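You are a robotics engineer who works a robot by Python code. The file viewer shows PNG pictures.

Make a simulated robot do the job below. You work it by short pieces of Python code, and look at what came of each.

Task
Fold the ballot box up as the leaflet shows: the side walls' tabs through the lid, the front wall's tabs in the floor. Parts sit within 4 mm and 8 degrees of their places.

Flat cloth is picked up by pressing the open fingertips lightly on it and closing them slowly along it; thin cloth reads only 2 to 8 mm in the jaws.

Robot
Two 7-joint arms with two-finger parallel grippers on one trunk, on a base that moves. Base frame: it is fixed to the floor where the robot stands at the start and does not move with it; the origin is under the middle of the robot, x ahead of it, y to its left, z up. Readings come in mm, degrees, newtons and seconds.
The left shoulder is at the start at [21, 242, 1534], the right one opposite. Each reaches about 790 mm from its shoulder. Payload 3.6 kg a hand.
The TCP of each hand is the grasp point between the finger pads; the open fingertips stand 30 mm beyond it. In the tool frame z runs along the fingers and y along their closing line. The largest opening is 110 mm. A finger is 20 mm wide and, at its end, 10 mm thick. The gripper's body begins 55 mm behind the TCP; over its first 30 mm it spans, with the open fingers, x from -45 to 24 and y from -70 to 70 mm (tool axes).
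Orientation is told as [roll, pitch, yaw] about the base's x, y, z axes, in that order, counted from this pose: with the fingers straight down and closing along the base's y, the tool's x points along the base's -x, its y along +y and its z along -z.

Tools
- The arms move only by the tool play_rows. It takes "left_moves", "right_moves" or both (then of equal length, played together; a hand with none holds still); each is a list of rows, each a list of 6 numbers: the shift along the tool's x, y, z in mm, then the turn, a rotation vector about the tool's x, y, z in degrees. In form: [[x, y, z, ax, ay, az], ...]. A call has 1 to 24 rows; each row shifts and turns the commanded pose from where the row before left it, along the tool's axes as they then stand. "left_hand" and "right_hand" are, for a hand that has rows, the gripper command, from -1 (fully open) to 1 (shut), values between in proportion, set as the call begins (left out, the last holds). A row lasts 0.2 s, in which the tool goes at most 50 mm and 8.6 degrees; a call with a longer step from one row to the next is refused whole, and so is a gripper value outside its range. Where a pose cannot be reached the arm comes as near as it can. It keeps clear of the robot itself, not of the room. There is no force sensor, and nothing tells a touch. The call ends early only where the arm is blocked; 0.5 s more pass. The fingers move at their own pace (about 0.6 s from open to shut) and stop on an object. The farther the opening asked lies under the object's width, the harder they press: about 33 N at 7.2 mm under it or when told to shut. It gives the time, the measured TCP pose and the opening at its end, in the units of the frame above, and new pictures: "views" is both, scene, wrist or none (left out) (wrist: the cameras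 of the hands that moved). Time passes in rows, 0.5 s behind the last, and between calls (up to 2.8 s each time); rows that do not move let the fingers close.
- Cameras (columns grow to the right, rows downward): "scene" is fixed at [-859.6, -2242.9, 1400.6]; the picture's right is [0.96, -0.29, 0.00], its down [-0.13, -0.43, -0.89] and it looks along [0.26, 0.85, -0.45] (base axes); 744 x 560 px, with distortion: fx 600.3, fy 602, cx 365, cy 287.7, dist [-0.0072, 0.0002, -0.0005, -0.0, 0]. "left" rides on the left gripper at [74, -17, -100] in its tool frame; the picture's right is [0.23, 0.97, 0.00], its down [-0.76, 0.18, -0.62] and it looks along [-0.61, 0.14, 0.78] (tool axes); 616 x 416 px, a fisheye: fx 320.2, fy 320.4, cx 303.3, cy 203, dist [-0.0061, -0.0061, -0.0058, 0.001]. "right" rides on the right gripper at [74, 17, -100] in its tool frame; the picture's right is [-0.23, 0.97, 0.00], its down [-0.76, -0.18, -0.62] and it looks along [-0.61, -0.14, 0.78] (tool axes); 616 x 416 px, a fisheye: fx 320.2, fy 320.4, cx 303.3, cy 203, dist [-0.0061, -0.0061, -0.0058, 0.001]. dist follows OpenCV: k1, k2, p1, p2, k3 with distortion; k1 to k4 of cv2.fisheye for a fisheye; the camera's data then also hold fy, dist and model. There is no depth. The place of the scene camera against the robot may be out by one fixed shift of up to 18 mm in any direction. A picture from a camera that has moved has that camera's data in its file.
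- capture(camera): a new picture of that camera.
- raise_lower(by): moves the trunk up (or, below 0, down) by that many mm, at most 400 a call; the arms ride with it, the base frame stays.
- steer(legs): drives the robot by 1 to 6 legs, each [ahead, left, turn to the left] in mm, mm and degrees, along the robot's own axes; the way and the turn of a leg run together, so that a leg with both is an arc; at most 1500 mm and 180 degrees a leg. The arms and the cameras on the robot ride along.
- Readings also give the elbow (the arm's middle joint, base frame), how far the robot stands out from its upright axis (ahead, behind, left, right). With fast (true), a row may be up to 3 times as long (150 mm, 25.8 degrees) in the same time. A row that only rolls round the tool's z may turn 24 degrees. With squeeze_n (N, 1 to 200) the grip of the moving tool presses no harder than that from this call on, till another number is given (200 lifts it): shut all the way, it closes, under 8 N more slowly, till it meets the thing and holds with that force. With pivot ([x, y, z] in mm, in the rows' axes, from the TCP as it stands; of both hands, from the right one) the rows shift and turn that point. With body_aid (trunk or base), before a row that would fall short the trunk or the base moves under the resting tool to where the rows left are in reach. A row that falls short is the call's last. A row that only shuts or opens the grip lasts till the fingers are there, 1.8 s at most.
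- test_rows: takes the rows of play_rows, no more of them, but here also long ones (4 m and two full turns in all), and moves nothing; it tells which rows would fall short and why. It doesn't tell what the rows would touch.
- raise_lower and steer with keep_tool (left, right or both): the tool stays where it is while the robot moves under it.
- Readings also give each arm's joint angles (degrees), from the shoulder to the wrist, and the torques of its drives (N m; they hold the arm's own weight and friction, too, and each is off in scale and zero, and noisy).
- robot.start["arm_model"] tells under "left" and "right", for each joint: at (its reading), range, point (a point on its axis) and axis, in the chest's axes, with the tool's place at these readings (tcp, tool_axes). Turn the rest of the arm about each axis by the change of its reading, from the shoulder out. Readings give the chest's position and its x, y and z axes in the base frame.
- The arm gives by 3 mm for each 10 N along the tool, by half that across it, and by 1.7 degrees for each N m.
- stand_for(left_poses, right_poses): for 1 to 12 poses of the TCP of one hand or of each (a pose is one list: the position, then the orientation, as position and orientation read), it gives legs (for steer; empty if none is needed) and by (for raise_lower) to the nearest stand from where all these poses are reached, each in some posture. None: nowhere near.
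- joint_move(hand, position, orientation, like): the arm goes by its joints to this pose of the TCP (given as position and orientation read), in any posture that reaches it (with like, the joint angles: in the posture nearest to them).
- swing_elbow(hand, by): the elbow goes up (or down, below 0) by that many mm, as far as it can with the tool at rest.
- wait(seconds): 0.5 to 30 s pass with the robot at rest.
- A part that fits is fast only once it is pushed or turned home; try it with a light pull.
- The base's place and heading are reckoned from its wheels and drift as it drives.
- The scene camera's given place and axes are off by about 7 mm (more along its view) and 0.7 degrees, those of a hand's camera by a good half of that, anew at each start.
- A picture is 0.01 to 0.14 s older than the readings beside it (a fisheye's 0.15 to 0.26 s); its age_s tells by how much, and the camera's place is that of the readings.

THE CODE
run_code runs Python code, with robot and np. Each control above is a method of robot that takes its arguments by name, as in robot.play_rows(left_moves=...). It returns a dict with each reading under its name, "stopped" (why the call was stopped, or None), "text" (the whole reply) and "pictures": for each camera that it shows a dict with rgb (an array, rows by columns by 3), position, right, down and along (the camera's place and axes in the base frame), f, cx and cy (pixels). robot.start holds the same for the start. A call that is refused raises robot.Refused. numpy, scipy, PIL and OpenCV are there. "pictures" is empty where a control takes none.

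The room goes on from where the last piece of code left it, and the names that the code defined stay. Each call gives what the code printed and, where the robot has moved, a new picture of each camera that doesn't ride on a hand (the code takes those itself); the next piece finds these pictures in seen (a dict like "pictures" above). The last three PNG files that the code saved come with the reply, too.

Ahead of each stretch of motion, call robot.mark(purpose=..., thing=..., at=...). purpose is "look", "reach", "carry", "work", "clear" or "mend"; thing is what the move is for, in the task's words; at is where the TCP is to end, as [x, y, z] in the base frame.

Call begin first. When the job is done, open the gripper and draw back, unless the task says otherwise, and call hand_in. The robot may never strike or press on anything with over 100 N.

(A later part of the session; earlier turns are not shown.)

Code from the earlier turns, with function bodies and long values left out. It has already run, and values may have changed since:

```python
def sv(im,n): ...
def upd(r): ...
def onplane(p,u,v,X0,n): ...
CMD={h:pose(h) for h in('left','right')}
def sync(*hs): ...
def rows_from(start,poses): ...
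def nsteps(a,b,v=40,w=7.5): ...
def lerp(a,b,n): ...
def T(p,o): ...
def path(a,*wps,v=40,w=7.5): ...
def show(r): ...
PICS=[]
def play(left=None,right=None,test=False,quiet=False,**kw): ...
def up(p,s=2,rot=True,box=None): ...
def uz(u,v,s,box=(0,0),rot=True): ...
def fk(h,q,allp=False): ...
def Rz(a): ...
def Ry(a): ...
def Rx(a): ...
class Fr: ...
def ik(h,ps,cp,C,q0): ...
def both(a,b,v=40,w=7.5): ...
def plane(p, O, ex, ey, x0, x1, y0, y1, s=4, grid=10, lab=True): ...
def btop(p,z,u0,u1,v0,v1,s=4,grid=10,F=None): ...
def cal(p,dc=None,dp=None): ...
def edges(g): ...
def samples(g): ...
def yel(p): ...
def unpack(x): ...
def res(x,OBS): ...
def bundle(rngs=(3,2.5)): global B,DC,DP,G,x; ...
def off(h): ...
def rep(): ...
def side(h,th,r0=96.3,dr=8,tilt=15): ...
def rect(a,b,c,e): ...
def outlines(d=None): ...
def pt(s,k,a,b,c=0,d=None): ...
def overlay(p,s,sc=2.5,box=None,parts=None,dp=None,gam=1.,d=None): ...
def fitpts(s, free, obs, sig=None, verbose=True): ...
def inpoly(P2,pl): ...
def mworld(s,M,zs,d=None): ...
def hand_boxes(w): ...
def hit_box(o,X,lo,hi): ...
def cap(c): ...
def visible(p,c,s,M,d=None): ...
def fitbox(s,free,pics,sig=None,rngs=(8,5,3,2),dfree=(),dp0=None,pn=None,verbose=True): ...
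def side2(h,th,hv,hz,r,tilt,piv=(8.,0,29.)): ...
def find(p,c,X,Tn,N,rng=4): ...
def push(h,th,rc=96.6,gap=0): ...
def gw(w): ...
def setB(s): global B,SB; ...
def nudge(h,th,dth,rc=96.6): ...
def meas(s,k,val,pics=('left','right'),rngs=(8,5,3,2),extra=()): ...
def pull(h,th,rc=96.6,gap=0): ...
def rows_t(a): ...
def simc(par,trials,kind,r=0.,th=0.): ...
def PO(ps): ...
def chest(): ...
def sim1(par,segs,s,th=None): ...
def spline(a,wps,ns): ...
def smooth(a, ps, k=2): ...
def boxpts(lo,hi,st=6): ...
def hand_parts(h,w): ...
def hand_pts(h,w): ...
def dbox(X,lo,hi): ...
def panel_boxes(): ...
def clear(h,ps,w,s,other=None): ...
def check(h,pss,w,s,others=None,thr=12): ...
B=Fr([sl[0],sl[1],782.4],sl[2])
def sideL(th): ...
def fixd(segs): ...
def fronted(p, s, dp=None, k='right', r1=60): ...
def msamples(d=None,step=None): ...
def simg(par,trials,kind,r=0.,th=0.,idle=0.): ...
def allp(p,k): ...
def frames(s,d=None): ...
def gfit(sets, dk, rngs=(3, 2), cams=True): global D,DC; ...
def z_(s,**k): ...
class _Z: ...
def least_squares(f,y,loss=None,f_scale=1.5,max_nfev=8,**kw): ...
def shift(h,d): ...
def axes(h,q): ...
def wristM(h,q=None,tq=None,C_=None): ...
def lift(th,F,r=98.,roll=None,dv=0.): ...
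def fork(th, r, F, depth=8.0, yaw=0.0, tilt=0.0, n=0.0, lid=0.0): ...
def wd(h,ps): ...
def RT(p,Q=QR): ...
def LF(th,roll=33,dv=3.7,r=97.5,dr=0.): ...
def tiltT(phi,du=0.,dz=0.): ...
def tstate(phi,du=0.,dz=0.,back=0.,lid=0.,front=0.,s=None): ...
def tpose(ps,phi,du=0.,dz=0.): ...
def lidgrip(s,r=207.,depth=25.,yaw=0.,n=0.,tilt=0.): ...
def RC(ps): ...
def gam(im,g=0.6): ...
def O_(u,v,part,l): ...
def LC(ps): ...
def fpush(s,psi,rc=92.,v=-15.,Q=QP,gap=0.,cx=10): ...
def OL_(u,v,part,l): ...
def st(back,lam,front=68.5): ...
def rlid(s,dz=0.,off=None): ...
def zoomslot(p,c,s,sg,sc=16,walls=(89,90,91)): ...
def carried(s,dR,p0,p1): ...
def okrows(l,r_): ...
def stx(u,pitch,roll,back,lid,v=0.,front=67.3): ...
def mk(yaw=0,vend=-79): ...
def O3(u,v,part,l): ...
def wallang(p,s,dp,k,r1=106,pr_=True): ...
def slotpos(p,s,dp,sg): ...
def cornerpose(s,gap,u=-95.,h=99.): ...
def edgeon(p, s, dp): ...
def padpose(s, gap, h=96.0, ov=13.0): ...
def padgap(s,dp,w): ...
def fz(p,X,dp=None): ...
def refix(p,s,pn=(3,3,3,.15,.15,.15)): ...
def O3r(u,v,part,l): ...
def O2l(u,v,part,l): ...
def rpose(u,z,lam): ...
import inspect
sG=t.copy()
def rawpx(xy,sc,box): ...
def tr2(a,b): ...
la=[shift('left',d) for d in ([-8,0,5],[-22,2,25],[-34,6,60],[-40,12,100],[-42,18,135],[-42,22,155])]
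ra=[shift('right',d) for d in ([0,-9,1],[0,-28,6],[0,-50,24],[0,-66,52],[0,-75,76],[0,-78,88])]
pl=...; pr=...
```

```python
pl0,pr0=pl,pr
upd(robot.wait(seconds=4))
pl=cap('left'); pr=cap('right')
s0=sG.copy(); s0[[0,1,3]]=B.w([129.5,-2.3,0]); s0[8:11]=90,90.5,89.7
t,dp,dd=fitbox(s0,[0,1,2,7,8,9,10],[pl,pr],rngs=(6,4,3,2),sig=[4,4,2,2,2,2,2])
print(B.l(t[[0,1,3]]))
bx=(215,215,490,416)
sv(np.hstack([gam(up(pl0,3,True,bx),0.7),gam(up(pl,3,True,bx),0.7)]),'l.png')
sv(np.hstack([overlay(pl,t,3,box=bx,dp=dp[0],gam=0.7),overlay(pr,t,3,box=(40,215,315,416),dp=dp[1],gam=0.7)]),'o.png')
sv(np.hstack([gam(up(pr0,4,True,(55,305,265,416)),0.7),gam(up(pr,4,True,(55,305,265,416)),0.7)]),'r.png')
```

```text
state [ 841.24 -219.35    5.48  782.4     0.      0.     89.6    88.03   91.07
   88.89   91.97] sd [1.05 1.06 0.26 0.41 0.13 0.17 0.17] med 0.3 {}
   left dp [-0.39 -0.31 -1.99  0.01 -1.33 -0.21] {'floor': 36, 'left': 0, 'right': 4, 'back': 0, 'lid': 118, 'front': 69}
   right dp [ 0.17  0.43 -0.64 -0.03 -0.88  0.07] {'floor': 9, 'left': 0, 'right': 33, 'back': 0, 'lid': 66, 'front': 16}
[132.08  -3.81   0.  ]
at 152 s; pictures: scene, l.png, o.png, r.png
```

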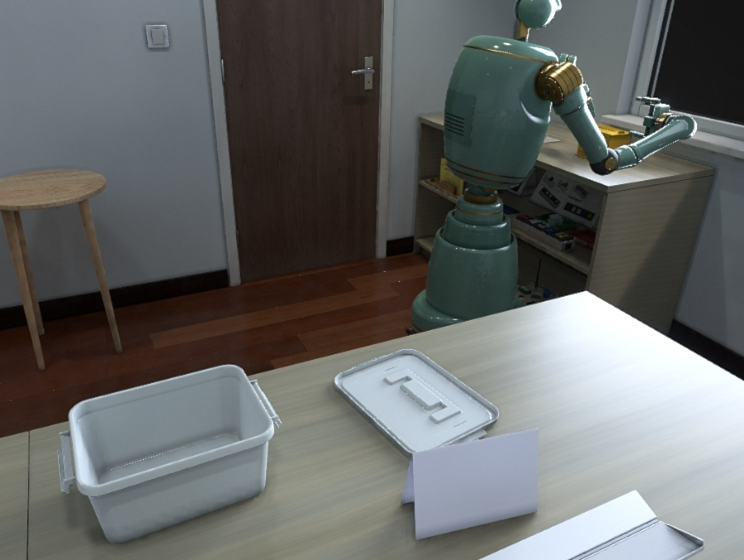

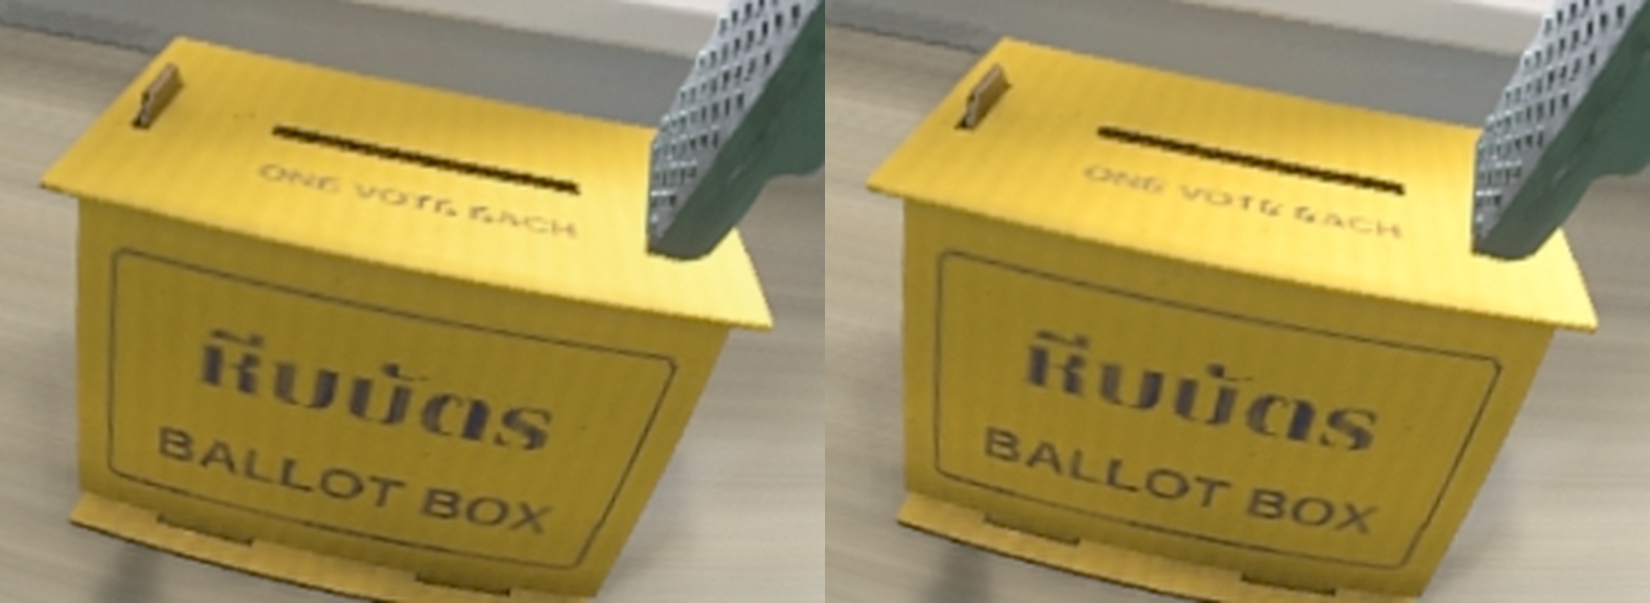

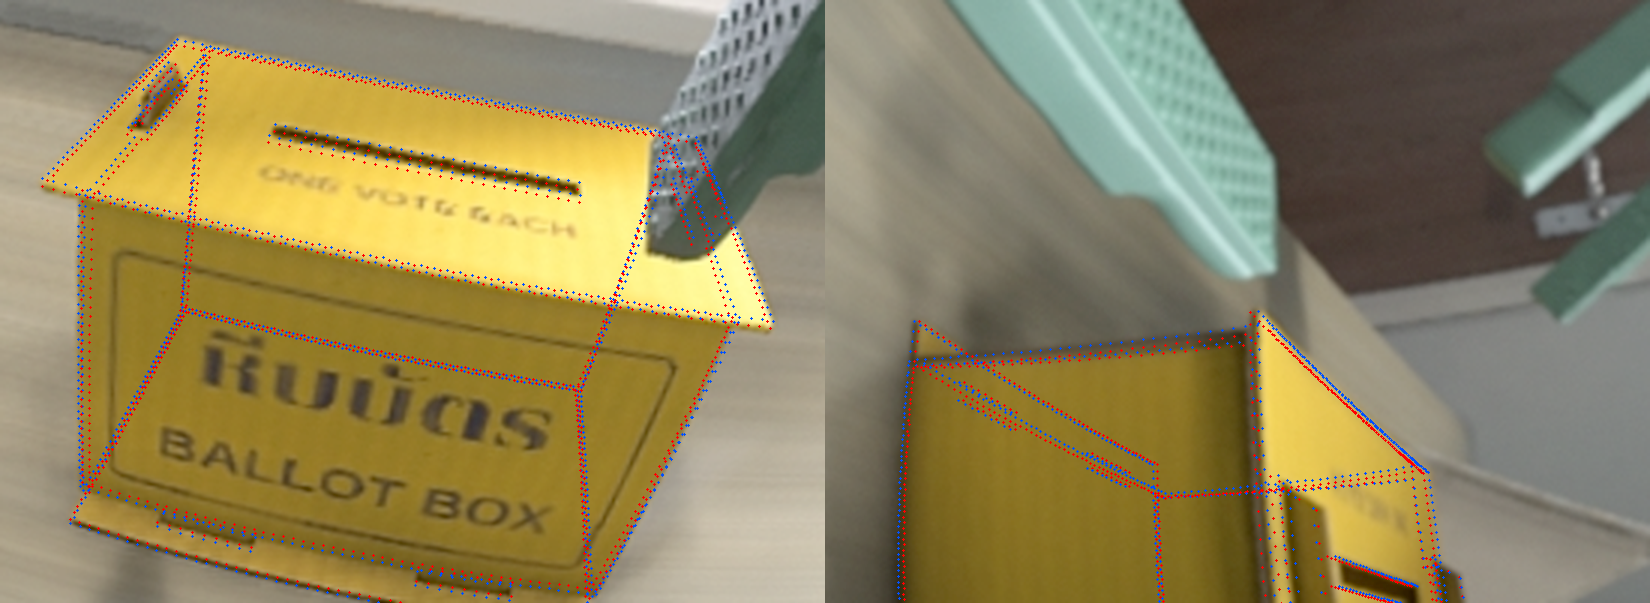

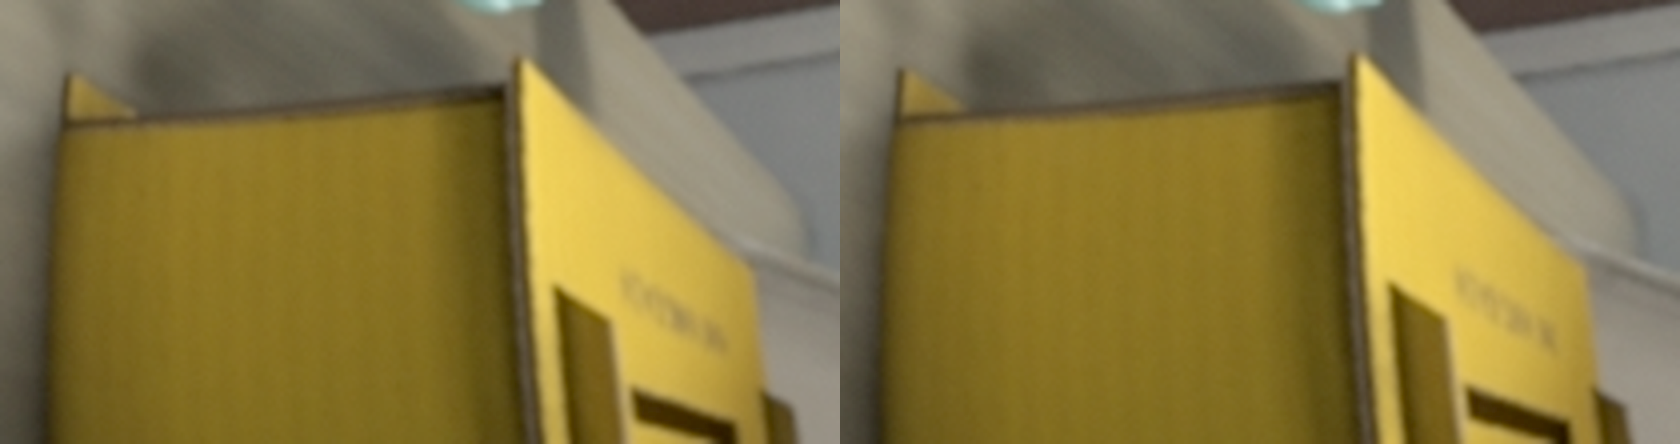

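```python
import glob,os
print(sorted(glob.glob('*.png'),key=os.path.getmtime)[:40])
# find stored hand-camera pictures that look most squarely at the leaflet
cands=[]
L=B.w([60,380,110])
for p in PICS:
    if p['cam']=='scene': continue
    d=L-np.array(p['position']); r=np.linalg.norm(d); cands.append((float(np.degrees(np.arccos(d@np.array(p['along'])/r))),float(r),p['id'],p['cam']))
cands.sort(); print(cands[:10])
sv(np.vstack([np.hstack([up(PICS[c[2]],1.4) for c in cands[i:i+2]]) for i in (0,2)]),'lf.png')
```

```text
['zl.png', 'l0.png', 'l2.png', 'a.png', 'b.png', 't.png', 's.png', 'z.png', 'o2.png', 'r2.png', 'c.png', 'l.png', 'o.png', 'r.png']
[(15.069348214937245, 481.3909263143669, 0, 'left'), (30.254953949827808, 401.37824265102364, 3, 'left'), (32.04865530836547, 649.6843843951539, 103, 'right'), (33.10568344828911, 598.189643313157, 159, 'right'), (33.45970176849141, 599.7286841849817, 165, 'right'), (33.479588371117174, 598.2511430012485, 157, 'right'), (33.512060956423795, 598.2511430012485, 152, 'right'), (33.512060956423795, 598.2511430012485, 154, 'right'), (33.54967774067475, 597.7928533421007, 161, 'right'), (33.686850275117756, 597.3244023807655, 163, 'right')]
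at 152 s; pictures: lf.png
```

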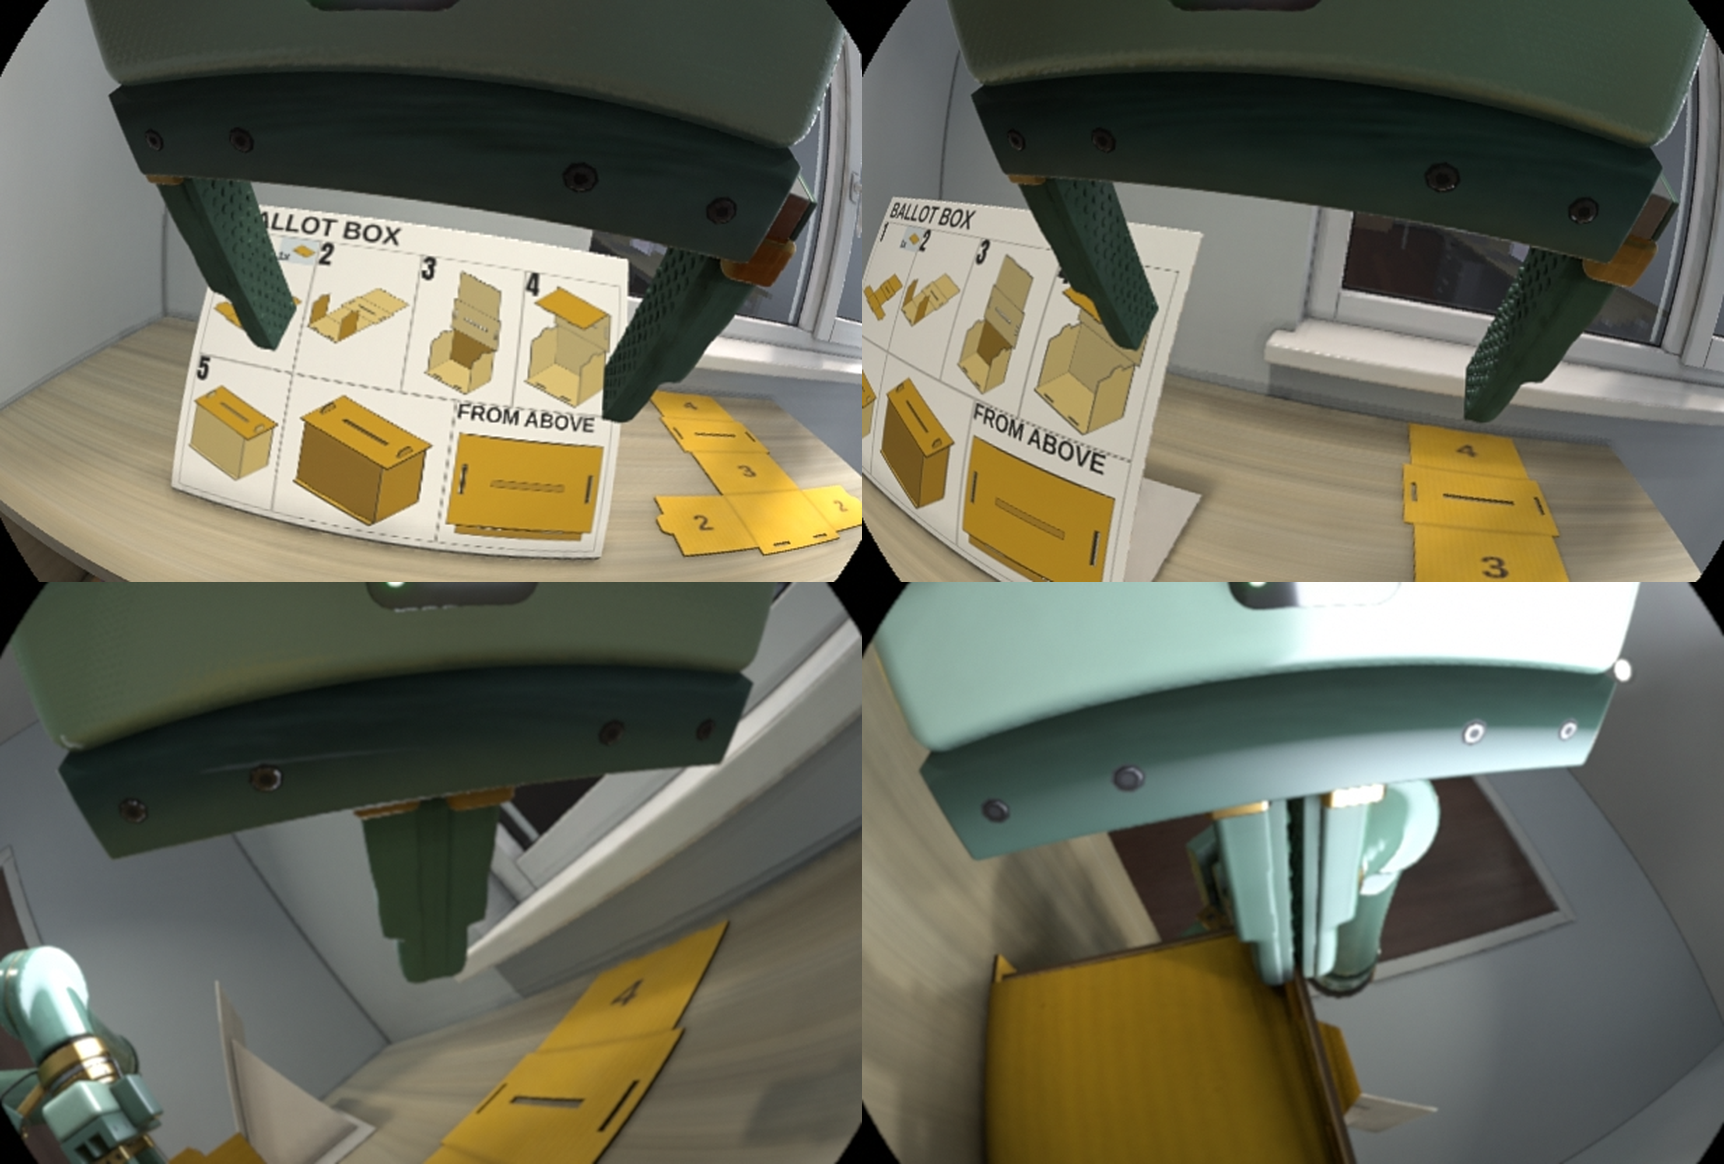

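Request:
hand_in()

```text
Handed in.
```

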